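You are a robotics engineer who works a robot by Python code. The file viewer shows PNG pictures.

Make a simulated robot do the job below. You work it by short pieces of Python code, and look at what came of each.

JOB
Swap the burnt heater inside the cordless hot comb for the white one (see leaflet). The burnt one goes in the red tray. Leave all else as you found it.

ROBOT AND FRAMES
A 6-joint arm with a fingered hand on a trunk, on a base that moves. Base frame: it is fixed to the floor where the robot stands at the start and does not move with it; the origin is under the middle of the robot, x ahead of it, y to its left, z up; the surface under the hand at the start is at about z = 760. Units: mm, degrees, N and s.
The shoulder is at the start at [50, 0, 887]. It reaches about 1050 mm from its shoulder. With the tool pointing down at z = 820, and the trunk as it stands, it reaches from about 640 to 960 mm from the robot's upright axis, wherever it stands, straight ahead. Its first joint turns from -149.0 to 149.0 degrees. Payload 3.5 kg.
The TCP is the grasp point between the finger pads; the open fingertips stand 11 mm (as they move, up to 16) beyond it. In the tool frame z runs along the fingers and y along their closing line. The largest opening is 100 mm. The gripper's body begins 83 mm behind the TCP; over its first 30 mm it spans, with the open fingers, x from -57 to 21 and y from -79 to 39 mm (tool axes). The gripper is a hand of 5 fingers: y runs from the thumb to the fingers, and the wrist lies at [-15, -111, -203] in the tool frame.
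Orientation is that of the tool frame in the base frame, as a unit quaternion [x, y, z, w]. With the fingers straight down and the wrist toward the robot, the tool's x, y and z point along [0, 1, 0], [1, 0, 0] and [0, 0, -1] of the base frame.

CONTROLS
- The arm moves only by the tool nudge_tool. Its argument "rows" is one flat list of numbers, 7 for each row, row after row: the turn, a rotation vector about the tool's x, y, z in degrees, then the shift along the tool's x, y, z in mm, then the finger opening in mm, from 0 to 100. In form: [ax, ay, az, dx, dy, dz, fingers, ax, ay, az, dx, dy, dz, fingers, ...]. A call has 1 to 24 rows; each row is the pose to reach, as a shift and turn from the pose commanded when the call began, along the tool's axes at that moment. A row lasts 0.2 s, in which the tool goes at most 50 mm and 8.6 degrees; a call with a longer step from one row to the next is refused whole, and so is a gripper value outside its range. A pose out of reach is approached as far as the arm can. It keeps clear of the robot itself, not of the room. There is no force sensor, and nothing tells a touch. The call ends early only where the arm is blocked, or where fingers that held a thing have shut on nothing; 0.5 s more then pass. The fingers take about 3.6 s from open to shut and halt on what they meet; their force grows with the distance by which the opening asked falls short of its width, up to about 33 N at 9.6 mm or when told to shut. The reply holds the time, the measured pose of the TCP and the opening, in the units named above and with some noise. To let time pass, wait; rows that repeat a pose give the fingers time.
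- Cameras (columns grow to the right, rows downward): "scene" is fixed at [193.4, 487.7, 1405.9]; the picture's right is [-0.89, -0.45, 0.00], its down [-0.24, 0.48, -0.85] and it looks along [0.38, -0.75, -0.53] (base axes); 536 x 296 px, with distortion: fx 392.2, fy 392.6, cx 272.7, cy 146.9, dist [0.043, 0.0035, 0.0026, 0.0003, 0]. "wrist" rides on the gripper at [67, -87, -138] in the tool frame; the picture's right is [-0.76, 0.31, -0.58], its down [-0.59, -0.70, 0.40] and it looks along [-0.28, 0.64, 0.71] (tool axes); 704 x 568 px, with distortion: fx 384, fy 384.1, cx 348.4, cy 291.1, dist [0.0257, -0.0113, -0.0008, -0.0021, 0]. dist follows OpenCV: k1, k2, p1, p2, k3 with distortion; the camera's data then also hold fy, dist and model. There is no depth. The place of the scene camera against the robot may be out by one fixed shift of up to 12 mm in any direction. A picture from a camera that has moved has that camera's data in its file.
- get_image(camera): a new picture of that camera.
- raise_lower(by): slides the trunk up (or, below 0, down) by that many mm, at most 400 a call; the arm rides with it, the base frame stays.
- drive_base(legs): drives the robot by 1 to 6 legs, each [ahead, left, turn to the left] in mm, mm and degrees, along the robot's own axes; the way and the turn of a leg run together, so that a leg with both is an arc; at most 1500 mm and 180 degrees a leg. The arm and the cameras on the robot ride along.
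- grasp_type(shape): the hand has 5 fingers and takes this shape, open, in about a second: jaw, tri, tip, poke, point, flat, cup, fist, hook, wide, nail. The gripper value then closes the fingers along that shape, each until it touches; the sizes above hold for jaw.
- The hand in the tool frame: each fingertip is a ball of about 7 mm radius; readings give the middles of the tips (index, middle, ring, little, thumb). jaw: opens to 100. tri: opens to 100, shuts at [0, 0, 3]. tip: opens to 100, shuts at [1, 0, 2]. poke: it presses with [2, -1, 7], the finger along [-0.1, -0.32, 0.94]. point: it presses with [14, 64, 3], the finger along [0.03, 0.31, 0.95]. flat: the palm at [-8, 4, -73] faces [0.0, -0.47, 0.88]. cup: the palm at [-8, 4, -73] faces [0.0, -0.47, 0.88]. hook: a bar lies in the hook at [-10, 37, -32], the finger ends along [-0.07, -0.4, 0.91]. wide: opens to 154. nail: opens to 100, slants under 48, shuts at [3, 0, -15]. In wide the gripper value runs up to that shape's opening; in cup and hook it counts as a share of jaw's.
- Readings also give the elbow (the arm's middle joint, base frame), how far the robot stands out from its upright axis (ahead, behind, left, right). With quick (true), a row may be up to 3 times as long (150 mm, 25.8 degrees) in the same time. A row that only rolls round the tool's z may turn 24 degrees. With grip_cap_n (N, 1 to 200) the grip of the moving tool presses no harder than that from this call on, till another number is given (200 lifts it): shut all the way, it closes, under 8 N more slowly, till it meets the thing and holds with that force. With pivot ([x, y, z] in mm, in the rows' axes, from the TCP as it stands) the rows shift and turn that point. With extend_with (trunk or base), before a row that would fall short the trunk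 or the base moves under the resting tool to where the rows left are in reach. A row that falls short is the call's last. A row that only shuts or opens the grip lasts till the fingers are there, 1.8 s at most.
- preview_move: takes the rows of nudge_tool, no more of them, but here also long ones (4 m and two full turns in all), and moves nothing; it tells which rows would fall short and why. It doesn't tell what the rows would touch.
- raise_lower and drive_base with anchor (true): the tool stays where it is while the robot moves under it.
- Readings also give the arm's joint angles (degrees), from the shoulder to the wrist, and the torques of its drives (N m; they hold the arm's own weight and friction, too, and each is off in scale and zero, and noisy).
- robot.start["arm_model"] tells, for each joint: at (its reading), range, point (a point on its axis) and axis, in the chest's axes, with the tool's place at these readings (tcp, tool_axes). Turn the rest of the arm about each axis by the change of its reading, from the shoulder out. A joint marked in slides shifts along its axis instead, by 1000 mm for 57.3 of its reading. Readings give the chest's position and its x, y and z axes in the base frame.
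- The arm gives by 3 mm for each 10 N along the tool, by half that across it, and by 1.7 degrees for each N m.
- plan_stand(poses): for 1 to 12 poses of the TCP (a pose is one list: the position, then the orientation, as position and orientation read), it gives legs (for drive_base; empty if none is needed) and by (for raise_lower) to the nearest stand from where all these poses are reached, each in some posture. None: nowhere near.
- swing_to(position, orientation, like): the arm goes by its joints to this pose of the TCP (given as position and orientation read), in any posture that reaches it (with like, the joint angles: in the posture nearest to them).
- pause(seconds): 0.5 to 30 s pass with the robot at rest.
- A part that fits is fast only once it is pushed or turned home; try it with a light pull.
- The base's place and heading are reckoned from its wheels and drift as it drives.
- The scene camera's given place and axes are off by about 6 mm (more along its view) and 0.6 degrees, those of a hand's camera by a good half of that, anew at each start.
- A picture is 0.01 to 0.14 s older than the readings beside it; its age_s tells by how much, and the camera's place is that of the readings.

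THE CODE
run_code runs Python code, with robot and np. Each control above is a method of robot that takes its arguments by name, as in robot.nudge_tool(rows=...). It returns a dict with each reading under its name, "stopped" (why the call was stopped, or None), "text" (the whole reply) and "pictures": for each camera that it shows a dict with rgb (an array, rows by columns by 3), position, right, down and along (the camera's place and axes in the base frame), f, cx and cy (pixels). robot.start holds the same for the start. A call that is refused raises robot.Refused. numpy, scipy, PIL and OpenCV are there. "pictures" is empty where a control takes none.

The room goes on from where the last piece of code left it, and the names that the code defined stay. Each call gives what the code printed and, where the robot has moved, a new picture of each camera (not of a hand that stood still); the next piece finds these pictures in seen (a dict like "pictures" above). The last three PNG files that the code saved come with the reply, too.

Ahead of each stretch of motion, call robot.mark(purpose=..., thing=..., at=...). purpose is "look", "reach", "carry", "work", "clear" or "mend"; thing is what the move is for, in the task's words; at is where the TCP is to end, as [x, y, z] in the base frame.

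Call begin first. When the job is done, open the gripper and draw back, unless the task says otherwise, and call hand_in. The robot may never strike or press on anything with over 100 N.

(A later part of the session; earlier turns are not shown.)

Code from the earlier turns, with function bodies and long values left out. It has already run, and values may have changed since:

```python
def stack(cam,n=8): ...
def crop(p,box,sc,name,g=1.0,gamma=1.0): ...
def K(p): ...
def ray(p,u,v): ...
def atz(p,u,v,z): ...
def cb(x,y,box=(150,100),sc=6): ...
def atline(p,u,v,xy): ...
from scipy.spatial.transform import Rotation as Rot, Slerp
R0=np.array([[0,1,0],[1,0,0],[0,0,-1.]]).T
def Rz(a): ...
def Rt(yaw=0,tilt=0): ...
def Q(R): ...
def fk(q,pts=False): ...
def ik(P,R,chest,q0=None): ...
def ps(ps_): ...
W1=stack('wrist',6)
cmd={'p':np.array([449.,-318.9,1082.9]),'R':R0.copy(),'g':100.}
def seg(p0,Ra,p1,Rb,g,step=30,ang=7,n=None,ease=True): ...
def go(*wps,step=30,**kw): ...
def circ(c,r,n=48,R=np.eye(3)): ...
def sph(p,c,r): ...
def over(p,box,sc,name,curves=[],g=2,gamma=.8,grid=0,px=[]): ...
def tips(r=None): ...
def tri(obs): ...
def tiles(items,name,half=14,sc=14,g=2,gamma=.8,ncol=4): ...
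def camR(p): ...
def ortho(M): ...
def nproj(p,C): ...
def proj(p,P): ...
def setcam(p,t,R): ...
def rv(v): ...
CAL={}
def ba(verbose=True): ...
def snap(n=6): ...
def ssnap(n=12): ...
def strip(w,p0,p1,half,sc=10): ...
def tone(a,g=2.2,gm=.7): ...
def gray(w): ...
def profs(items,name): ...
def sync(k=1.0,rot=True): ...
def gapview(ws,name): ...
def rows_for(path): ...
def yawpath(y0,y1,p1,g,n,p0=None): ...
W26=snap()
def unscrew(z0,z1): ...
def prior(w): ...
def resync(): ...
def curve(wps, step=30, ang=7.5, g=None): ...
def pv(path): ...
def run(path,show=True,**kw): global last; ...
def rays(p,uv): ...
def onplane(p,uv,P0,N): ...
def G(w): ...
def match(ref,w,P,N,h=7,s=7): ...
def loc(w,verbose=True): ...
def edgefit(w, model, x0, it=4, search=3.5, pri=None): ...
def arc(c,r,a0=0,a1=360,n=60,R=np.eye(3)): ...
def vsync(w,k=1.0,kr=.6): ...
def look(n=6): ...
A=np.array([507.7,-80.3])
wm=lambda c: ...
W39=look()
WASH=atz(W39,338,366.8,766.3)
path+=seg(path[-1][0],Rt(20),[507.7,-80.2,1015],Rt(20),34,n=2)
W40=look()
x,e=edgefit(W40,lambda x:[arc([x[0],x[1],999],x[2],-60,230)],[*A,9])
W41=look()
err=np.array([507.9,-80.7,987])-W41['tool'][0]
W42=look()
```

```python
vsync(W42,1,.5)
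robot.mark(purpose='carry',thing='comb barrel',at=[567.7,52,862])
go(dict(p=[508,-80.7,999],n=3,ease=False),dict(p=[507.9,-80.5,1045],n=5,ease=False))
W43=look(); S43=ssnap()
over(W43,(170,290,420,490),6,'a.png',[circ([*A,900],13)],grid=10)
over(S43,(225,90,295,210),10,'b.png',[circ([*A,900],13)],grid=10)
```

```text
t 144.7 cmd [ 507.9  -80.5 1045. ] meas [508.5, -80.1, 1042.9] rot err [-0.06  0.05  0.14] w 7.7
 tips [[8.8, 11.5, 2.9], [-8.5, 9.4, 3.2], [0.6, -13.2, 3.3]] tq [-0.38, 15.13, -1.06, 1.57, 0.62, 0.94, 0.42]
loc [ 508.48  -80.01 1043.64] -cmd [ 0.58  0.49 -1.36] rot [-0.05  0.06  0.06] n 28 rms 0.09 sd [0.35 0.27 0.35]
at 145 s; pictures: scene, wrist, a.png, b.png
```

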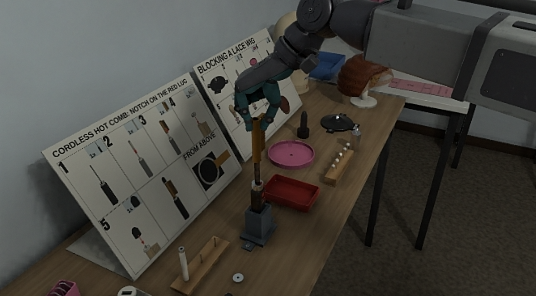

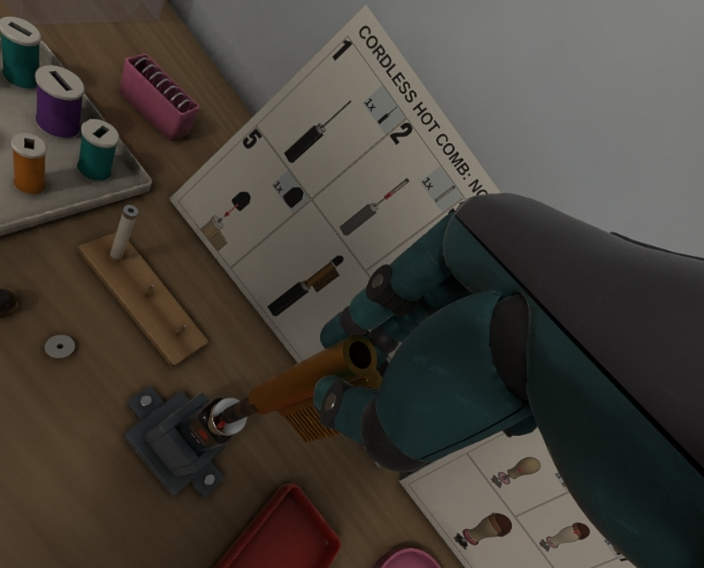

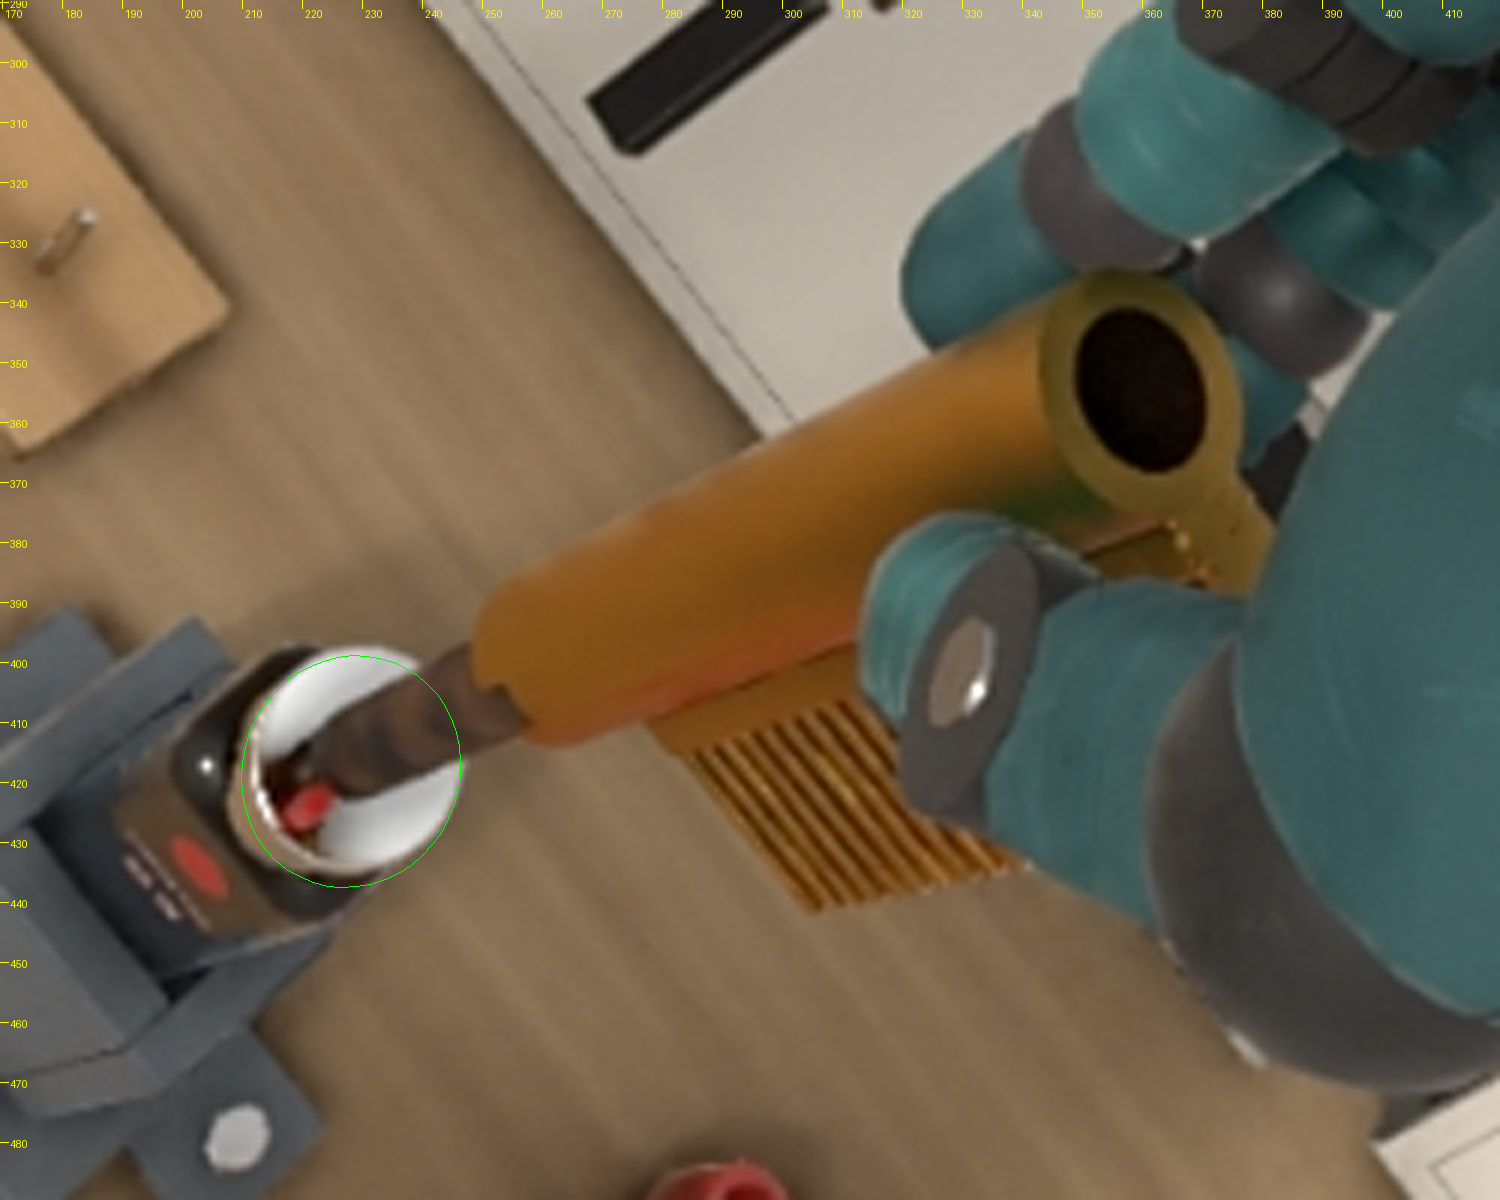

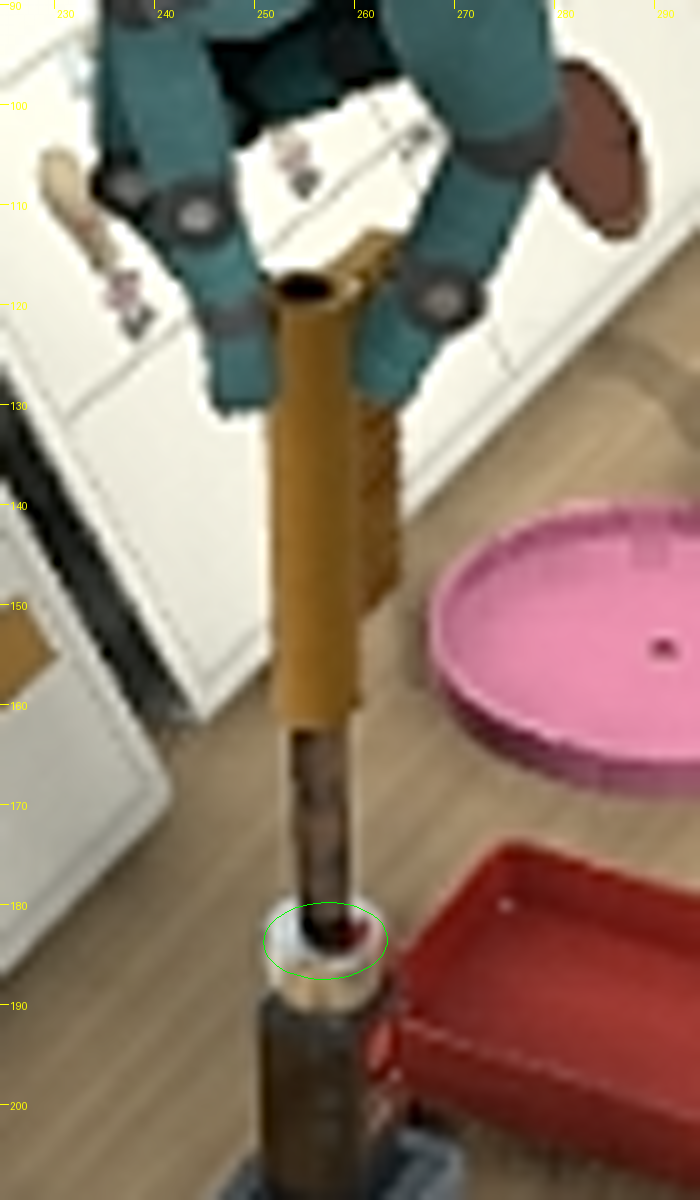

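```python
path=seg(cmd['p'],cmd['R'],[507.6,-80.7,1114],Rt(20),0,n=6); print(pv(path)); run(path)
W44=look(); S44=ssnap()
p=W44['tool'][0]
cs=[circ([*A,900],12.5),circ([*A,988],5.25),circ([*A,1011.4],2),circ(p+[0,.5,12],9),circ(p+[0,.5,-87],9)]
over(W44,(170,290,420,490),6,'a.png',cs,grid=10)
over(S44,(225,70,295,200),10,'b.png',cs,grid=10)
```

```text
every row is in reach
t 146.5 cmd [ 507.6  -80.7 1114. ] meas [506.3, -79.3, 1114.0] rot err [-0.09  0.07  0.2 ] w 7.7
 tips [[8.8, 11.5, 2.9], [-7.7, 8.5, 4.6], [0.4, -13.1, 2.5]] tq [-0.02, 15.71, -0.91, 4.34, 0.57, 0.89, 0.39]
loc [ 507.78  -78.9  1112.98] -cmd [ 0.18  1.8  -1.02] rot [-0.01  0.1   0.17] n 26 rms 0.07 sd [0.56 0.35 0.34]
at 147 s; pictures: scene, wrist, a.png, b.png
```

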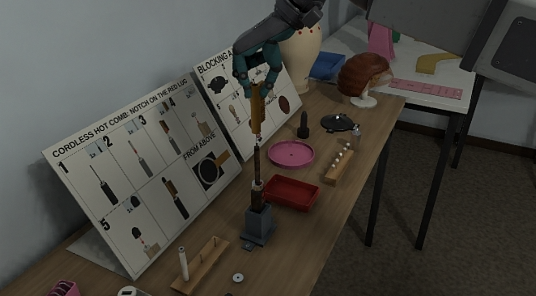

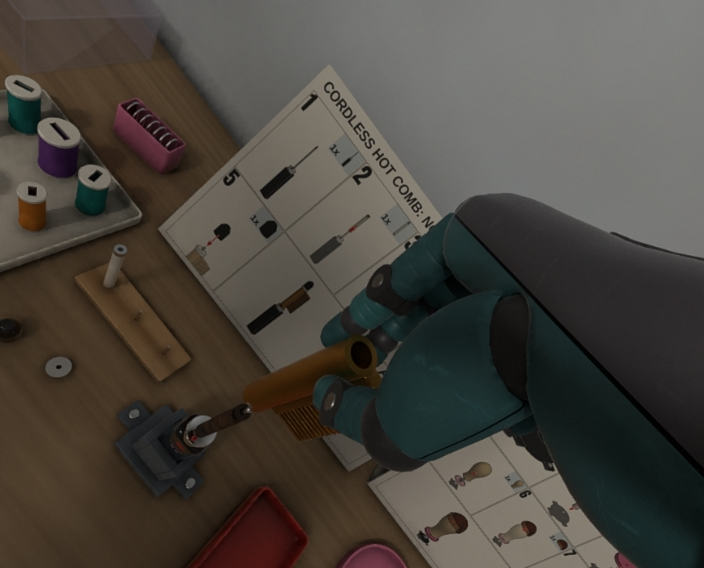

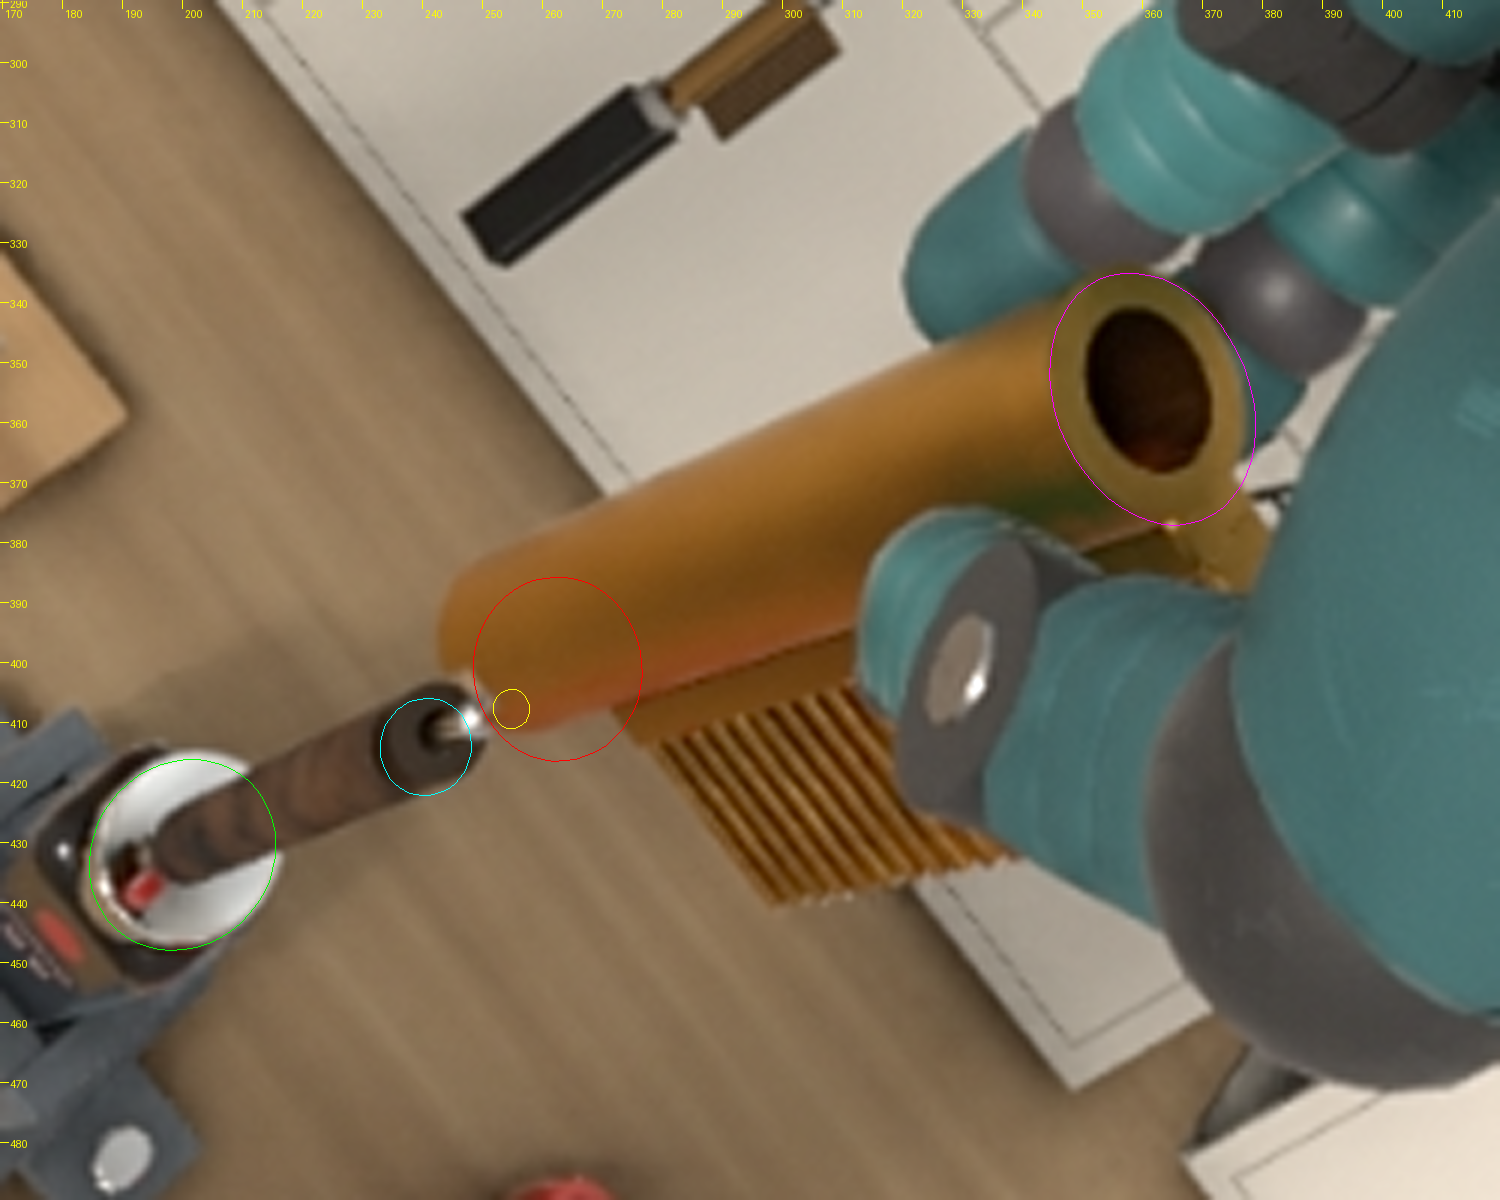

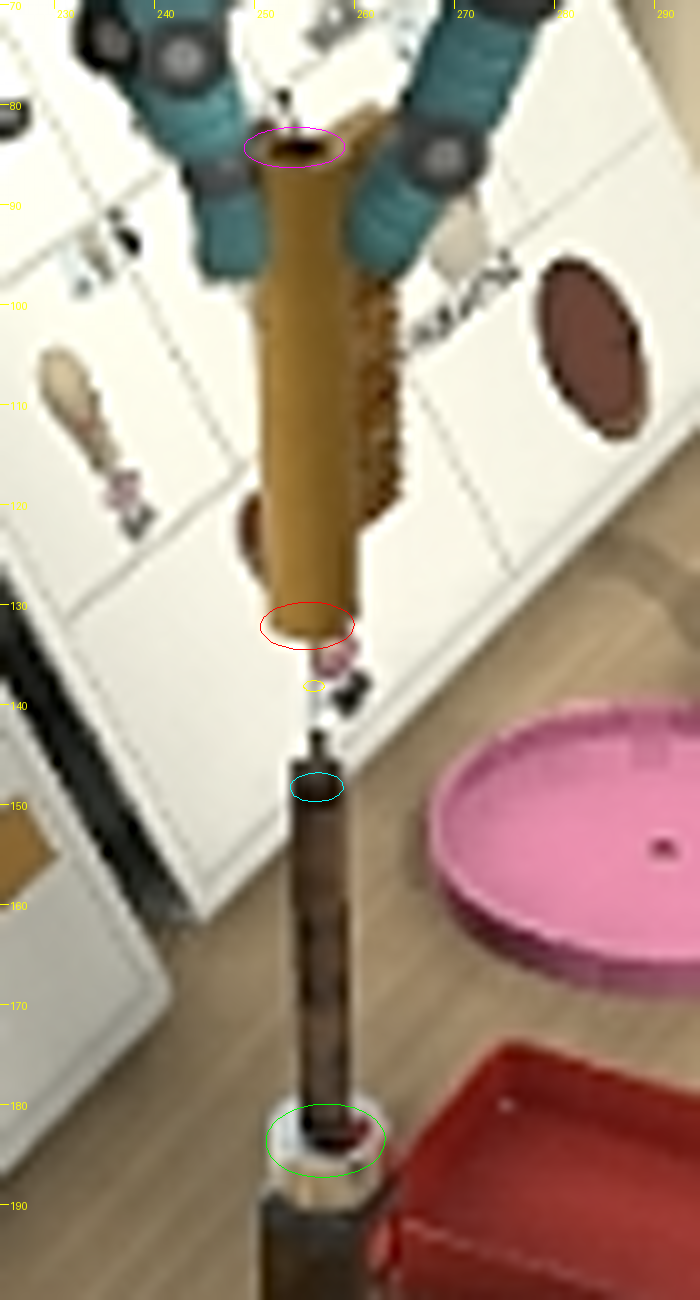

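```python
def toolcam(w):
    q=dict(w); q.pop('G',None); setcam(q,CAL['tc'],CAL['Rc']); return q
def frame(ax,cam,c):
    ax=ax/np.linalg.norm(ax); u=cam-c; u=u-ax*(u@ax); u/=np.linalg.norm(u); return np.stack([u,np.cross(ax,u),ax],1)
def tube(top,bot,ro,ri,cam,lo=(.55,.55),toparc=None,hi=1.0):
    ax=bot-top; F=frame(ax,cam,bot); d=np.linalg.norm(np.cross(cam-bot,F[:,2])); a=np.degrees(np.arccos(ro/d))
    out=[arc(top,ri,0,360,40,F),arc(bot,ro,-a,a,30,F)]
    for sg,l in zip((1,-1),lo):
        o=ro*(np.cos(np.radians(a))*F[:,0]+sg*np.sin(np.radians(a))*F[:,1])
        out.append(top+o+np.linspace(l,hi,30)[:,None]*ax)
    if toparc: out.append(arc(top,ro,*toparc,40,F))
    return out
def ends(x,zt,L):
    top=np.array([x[0],x[1],zt]); d=np.array([x[2]-x[0],x[3]-x[1]]); return top,np.array([x[2],x[3],zt+np.sqrt(L*L-d@d)])
def inhand(w,x0,zt,L,ro,ri,name=None,lo=(.55,.55),extra=[],search=4,box=(200,300,400,460),g=2):
    q=toolcam(w); m=lambda x:tube(*ends(x,zt,L),ro,ri,CAL['tc'],lo)
    x,e=edgefit(q,m,x0,it=5,search=search); top,bot=ends(x,zt,L); p,R=w['tool']
    print('in hand',x,'res %.2f'%e,'world top',p+R@top,'bot',p+R@bot)
    if name: over(w,box,7,name,[c@R.T+p for c in m(x)]+extra,g=g,grid=10)
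    return x,p+R@top,p+R@bot
inhand(W43,[1,0,1,0],-12.5,99,9,5.7)
xb,_,_=inhand(W44,[1,0,5,-1],-12.5,99,9,5.7)
robot.mark(purpose='carry',thing='comb barrel',at=[567.5,2,857])
path=curve([([550,-20,1100],Rt(5)),([566,2,1020],Rt(-8)),([566.5,0,925],Rt(-10))],step=30,ang=5)
path+=seg(path[-1][0],Rt(-10),[566.5,0,895],Rt(-10),0,n=3)
print(pv(path)); run(path)
W45=look(); S45=ssnap()
P3=CAL['X']['p3top']
xb,tp,bt=inhand(W45,xb+[0,0,1,0],-12.5,99,9,5.7,'a.png',extra=[circ(P3,1.6),circ([*P3[:2],770],1.6)],search=5)
```

```text
in hand [ 2.02 -0.34  1.41  1.23] res 0.20 world top [ 507.47  -78.21 1056.14] bot [509.05 -78.38 957.15]
in hand [ 1.43 -0.01  5.37  0.75] res 0.10 world top [ 507.3   -77.56 1125.48] bot [ 506.49  -73.61 1026.56]
every row is in reach
t 149.5 cmd [566.5   0.  895. ] meas [567.3, 3.5, 893.5] rot err [0.01 0.16 0.02] w 7.7
 tips [[7.8, 11.2, 2.8], [-8.7, 9.2, 3.6], [1.0, -13.3, 2.9]] tq [-0.34, 16.85, -1.13, -4.47, 0.02, 1.09, 0.44]
loc [567.38   2.88 892.68] -cmd [ 0.88  2.88 -2.32] rot [ 0.17  0.07 -0.06] n 28 rms 0.39 sd [0.08 0.14 0.15]
in hand [ 0.43 -0.44  6.08  0.54] res 0.20 world top [567.04   3.35 905.18] bot [568.86   9.03 806.36]
at 149 s; pictures: scene, wrist, a.png
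```

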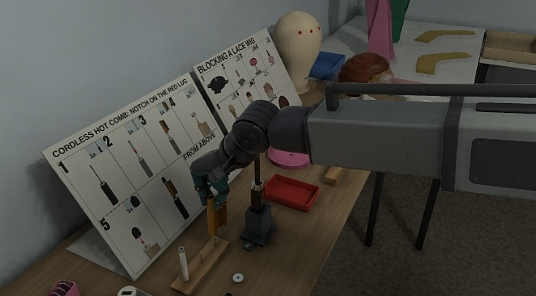

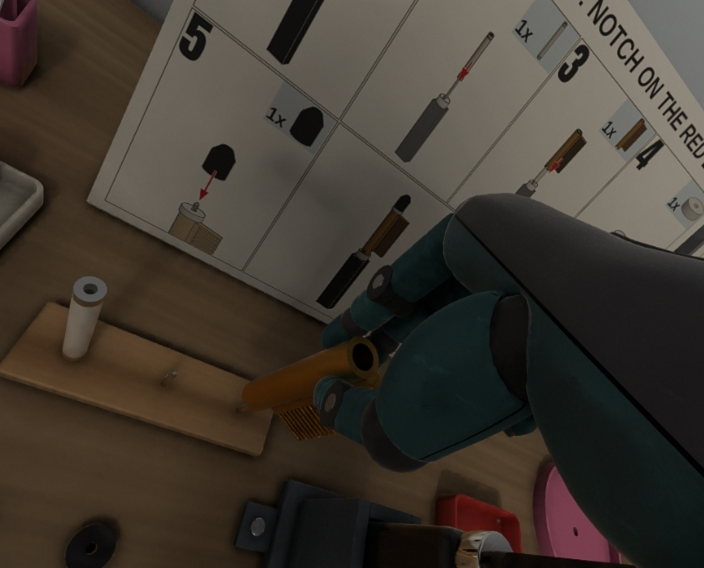

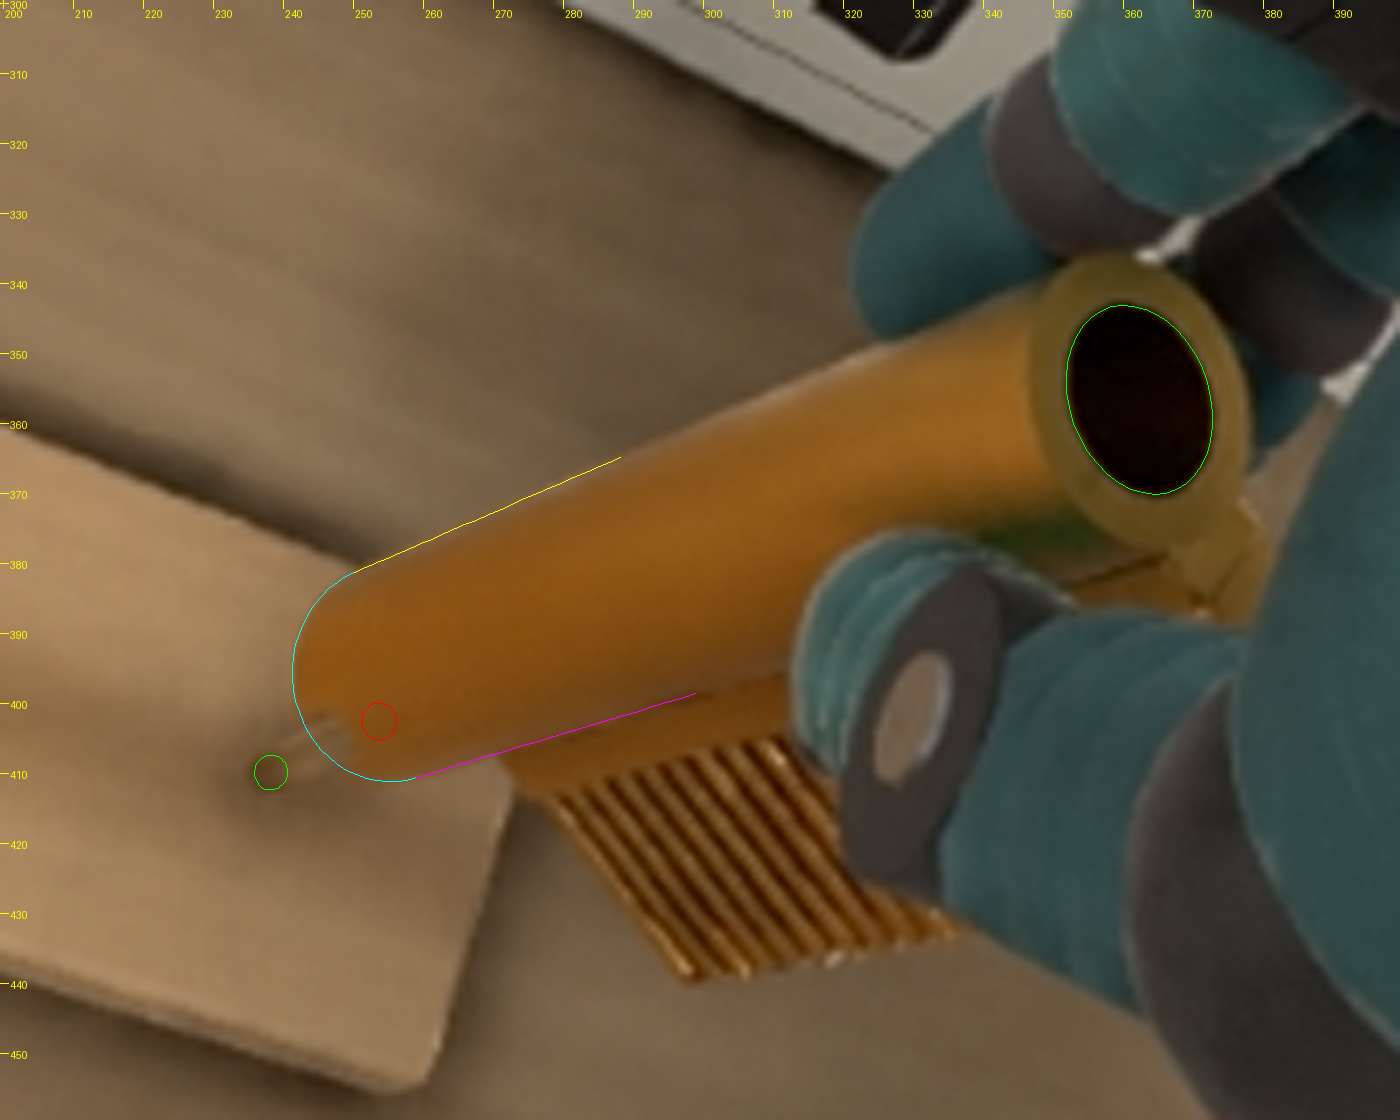

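```python
def align(a,b):
    a=a/np.linalg.norm(a); b=np.array(b,float)/np.linalg.norm(b); c=np.cross(a,b); s=np.linalg.norm(c)
    return np.eye(3) if s<1e-9 else Rot.from_rotvec(c/s*np.arctan2(s,a@b)).as_matrix()
def posefor(x,zt,L,Rn,target,down=(0,0,-1)):
    top,bot=ends(x,zt,L); R=align(Rn@(bot-top),down)@Rn; return np.array(target,float)-R@bot,R
vsync(W45,.7,.5)
p1,R1=posefor(xb,-12.5,99,Rt(-10),[567.8,4.9,802]); print(p1)
go(dict(p=p1,R=R1,n=2),dict(d=[0,0,-12],n=2,ease=False),dict(d=[0,0,-17],n=3))
W46=look()
xb,tp,bt=inhand(W46,xb,-12.5,99,9,5.7,'a.png',extra=[circ([*P3[:2],770],1.6)],search=5)
```

```text
[567.91   3.72 888.54]
t 151.3 cmd [567.91   3.72 859.54] meas [566.3, 3.1, 859.6] rot err [ 0.2  -0.14  0.02] w 7.7
 tips [[7.8, 11.2, 2.8], [-8.7, 9.2, 3.6], [1.0, -13.3, 2.9]] tq [-0.69, 16.62, -1.14, -5.74, -0.07, 1.11, 0.48]
loc [567.74   2.94 860.34] -cmd [-0.17 -0.77  0.8 ] rot [ 0.04  0.03 -0.25] n 18 rms 0.25 sd [0.16 0.2  0.34]
in hand [ 0.32 -0.4   6.85  0.41] res 0.20 world top [567.66   4.   872.81] bot [567.59   4.96 773.81]
at 151 s; pictures: scene, wrist, a.png
```

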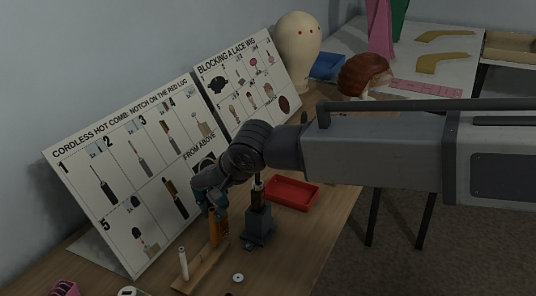

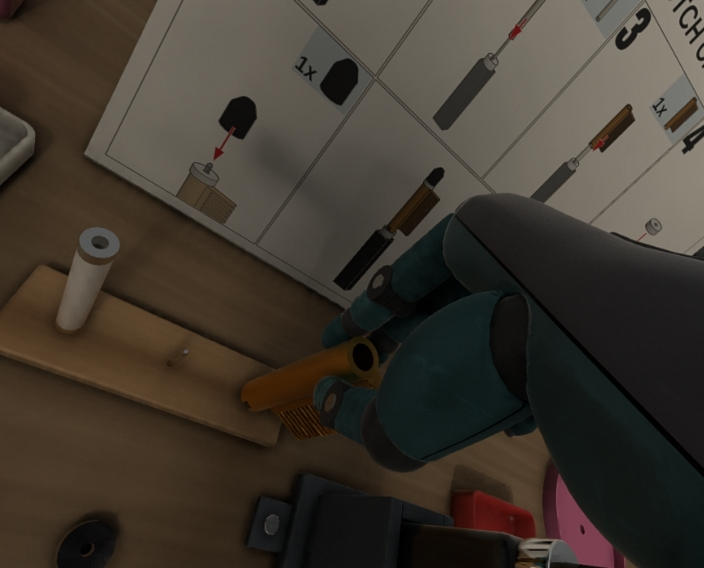

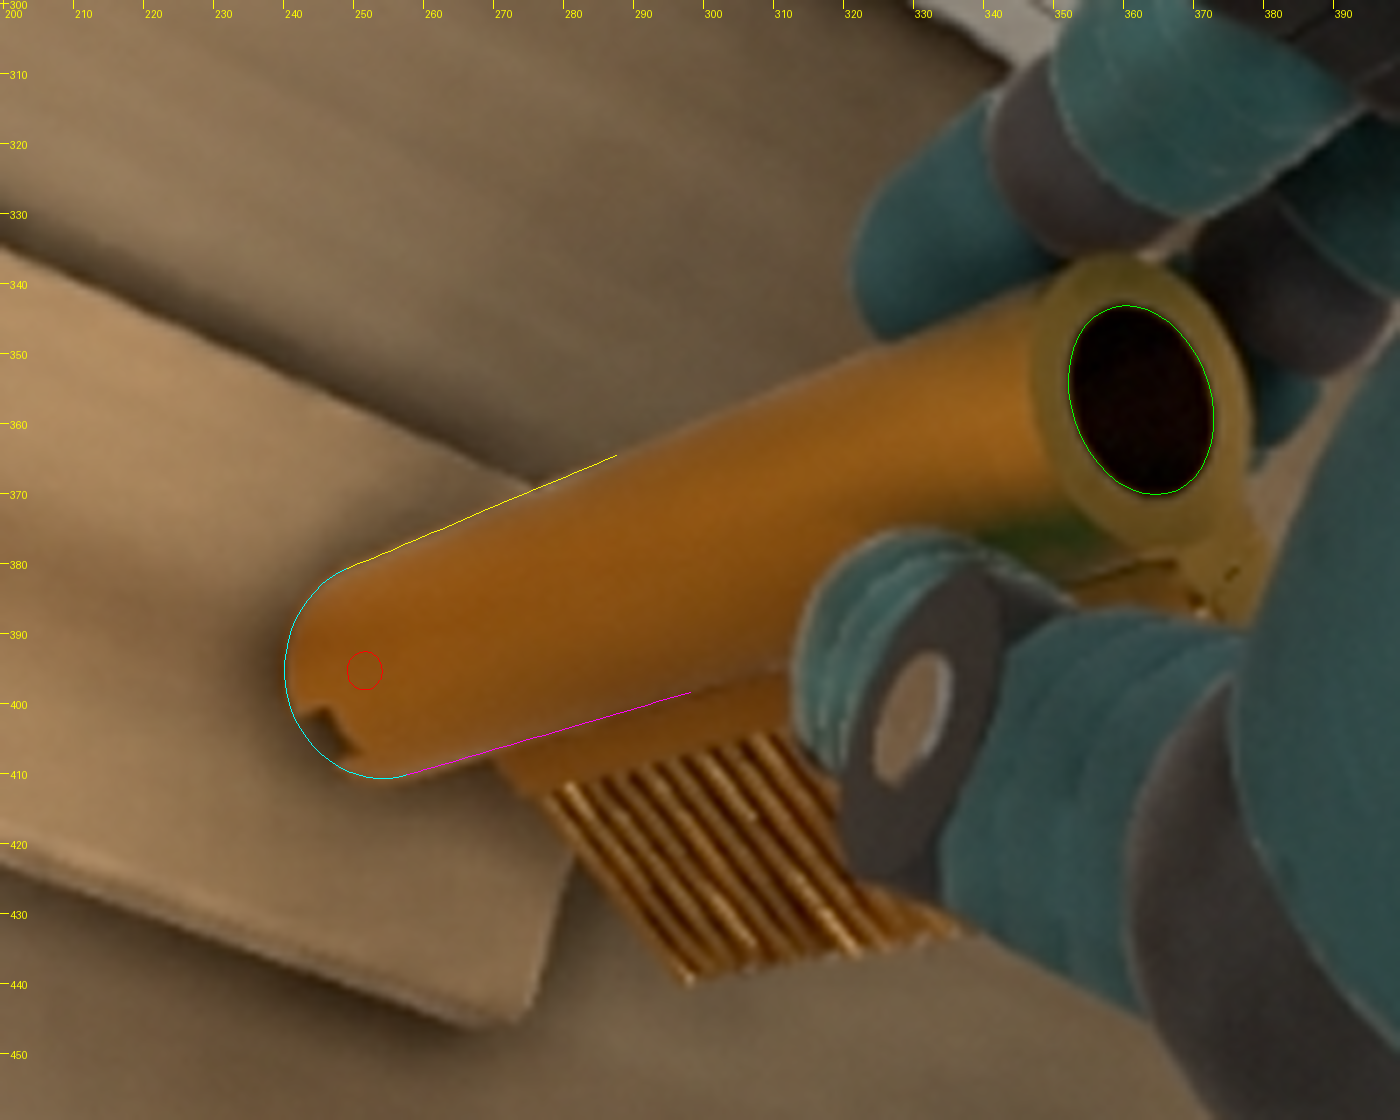

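```python
go(dict(d=[-.3,-.8,-4.2],n=2))
W47=look()
xb,tp,bt=inhand(W47,xb,-12.5,99,9,5.7,search=5)
```

```text
t 151.9 cmd [567.61   2.92 855.34] meas [565.5, 1.8, 857.2] rot err [ 0.2  -0.14  0.02] w 7.7
 tips [[7.8, 11.2, 2.8], [-8.7, 9.2, 3.6], [1.0, -13.3, 2.9]] tq [-0.15, 16.83, -1.02, -5.86, -0.06, 1.15, 0.42]
loc [567.01   2.46 857.01] -cmd [-0.6  -0.46  1.67] rot [ 0.04  0.06 -0.23] n 18 rms 0.28 sd [0.16 0.2  0.32]
in hand [ 0.32 -0.4   6.89  0.4 ] res 0.20 world top [566.94   3.52 869.48] bot [566.83   4.53 770.48]
at 152 s; pictures: scene, wrist
```

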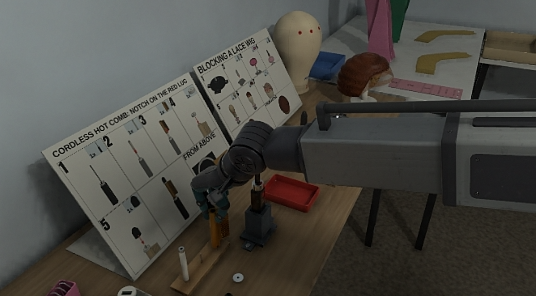

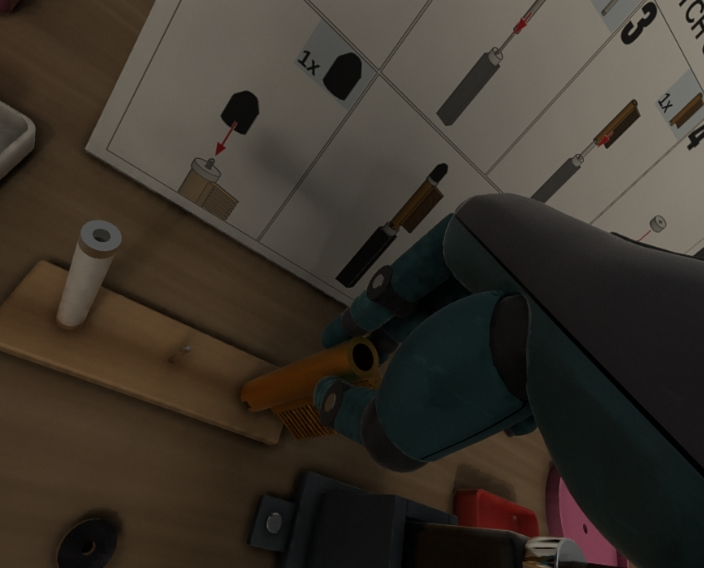

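```python
go(dict(d=[0,0,-1.8],n=1))
W48=look(); xb,tp,bt=inhand(W48,xb,-12.5,99,9,5.7,search=5)
robot.mark(purpose='clear',thing='comb barrel',at=list(cmd['p']))
go(dict(g=30))
W49=look(); S49=ssnap()
xb2,tp,bt=inhand(W49,xb,-12.5,99,9,5.7,'a.png',search=5)
over(S49,(170,170,280,280),9,'b.png',[circ(tp,9),circ(bt,9)])
```

```text
t 152.4 cmd [567.61   2.92 853.54] meas [567.5, 3.4, 853.4] rot err [ 0.2  -0.14  0.02] w 7.7
 tips [[7.8, 11.2, 2.8], [-8.7, 9.2, 3.6], [1.0, -13.3, 2.9]] tq [-0.55, 16.57, -0.99, -6.14, -0.07, 1.11, 0.45]
loc [567.1    3.01 854.1 ] -cmd [-0.51  0.09  0.56] rot [ 0.07 -0.01 -0.19] n 17 rms 0.22 sd [0.17 0.19 0.31]
in hand [ 0.33 -0.41  6.85  0.42] res 0.21 world top [567.     4.07 866.57] bot [567.02   5.07 767.57]
t 154.1 cmd [567.61   2.92 853.54] meas [567.6, 3.1, 853.4] rot err [ 0.2  -0.14  0.02] w 29.8
 tips [[8.9, 21.8, 4.0], [-7.6, 21.5, 4.8], [0.3, -23.9, 2.9]] tq [-0.41, 15.52, -1.0, -5.64, -0.04, 0.93, 0.42]
loc [567.46   2.81 853.91] -cmd [-0.15 -0.1   0.37] rot [ 0.05 -0.04 -0.16] n 17 rms 0.22 sd [0.17 0.19 0.31]
in hand [-2.13 -1.51  7.9   3.21] res 0.07 world top [565.83   1.66 866.52] bot [570.35   5.42 767.7 ]
at 154 s; pictures: scene, wrist, a.png, b.png
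```

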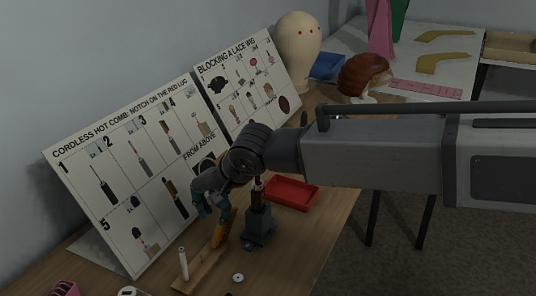

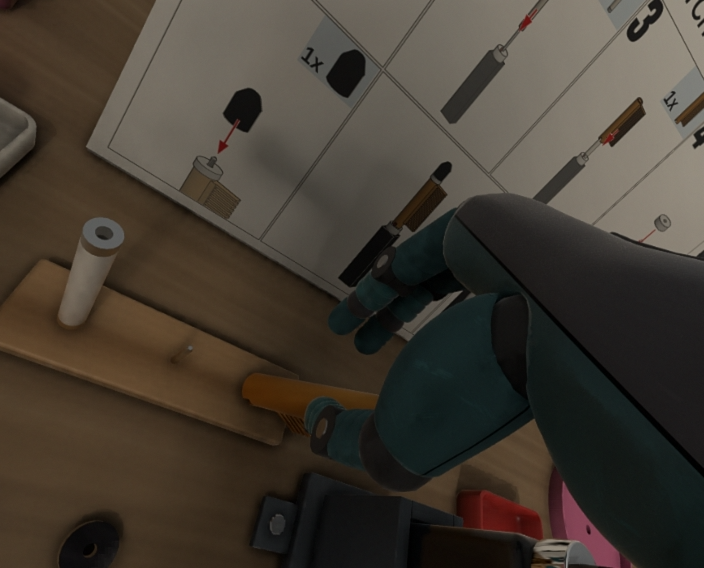

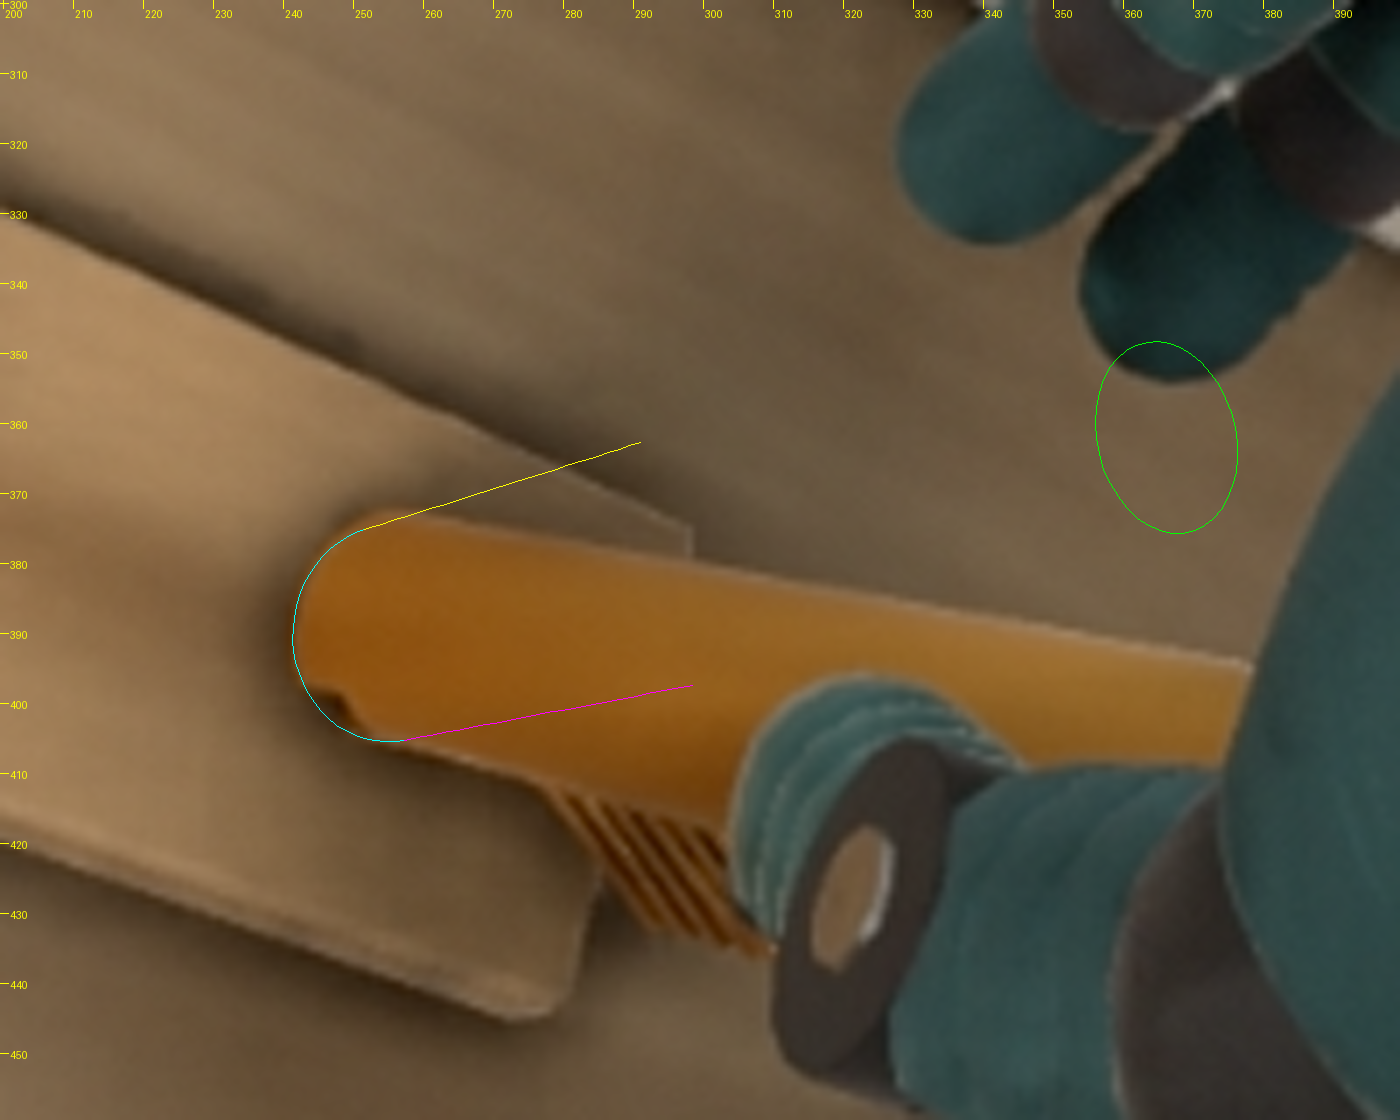

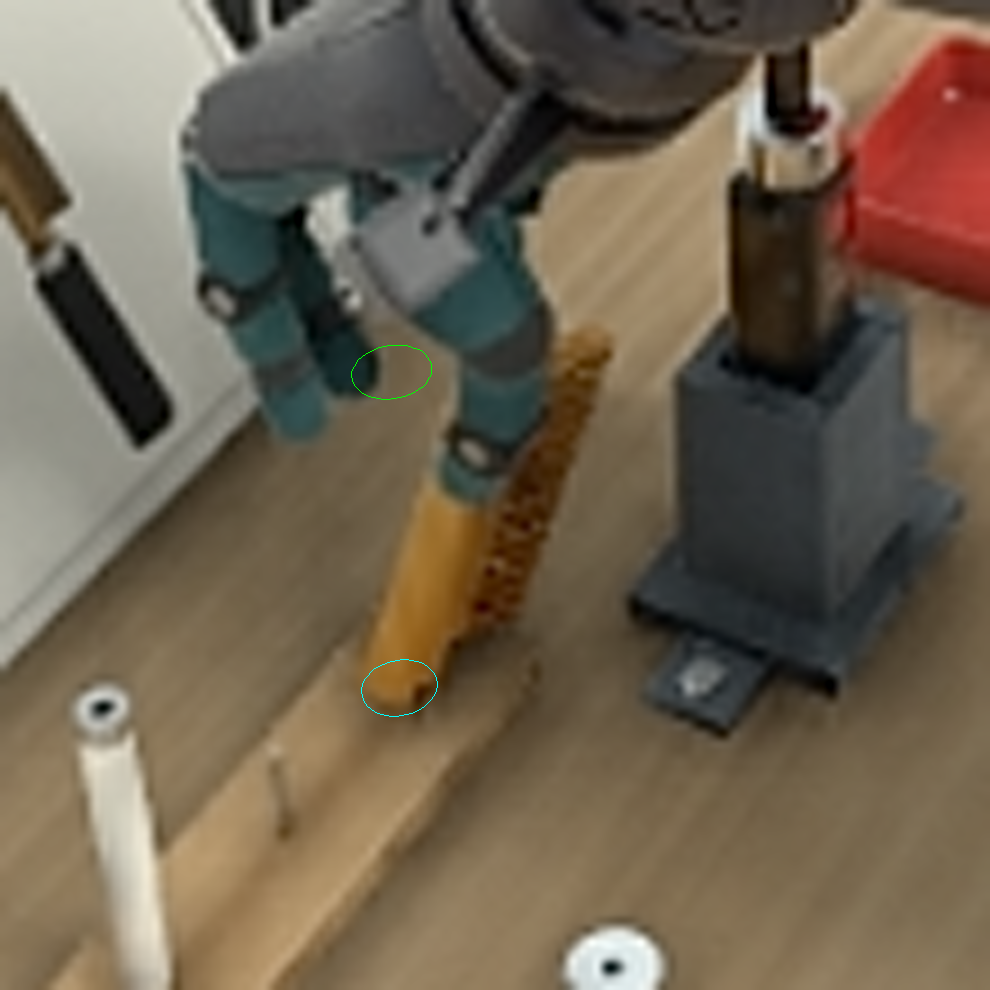

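```python
robot.mark(purpose='reach',thing='burnt heater',at=[507.7,-80.3,946])
path=curve([([568,8,885],cmd['R']),([562,12,925],Rt(-5,-12))],step=20,g=40)
print(pv(path)); run(path)
W50=look(); S50=ssnap()
over(W50,(150,280,480,560),4,'a.png',grid=10,g=2.5)
over(S50,(170,170,280,280),9,'b.png',grid=10)
for uv in [(124,237),(252,254),(258,322),(119,317)]: print(atz(W26,*uv,783))
for uv in [(129,288),(194,327),(112,434),(28,391)]: print(atz(W1,*uv,783))
```

```text
every row is in reach
t 155.4 cmd [562.  12. 925.] meas [560.1, 13.1, 925.2] rot err [0.06 0.05 0.02] w 38.5
 tips [[8.8, 26.7, 4.5], [-8.3, 26.7, 3.9], [0.0, -28.3, 3.1]] tq [0.1, 15.02, -0.94, -3.01, -0.06, 0.87, 0.44]
loc [560.35  12.27 926.23] -cmd [-1.65  0.27  1.23] rot [ 0.19 -0.01 -0.05] n 32 rms 0.32 sd [0.1  0.11 0.19]
[ 562.29 -268.89  783.  ]
[ 432.73 -271.09  783.  ]
[ 433.99 -186.56  783.  ]
[ 564.26 -186.96  783.  ]
[ 560.61 -191.89  783.  ]
[ 562.91 -270.07  783.  ]
[ 432.87 -268.39  783.  ]
[ 433.16 -191.27  783.  ]
at 155 s; pictures: scene, wrist, a.png, b.png
```

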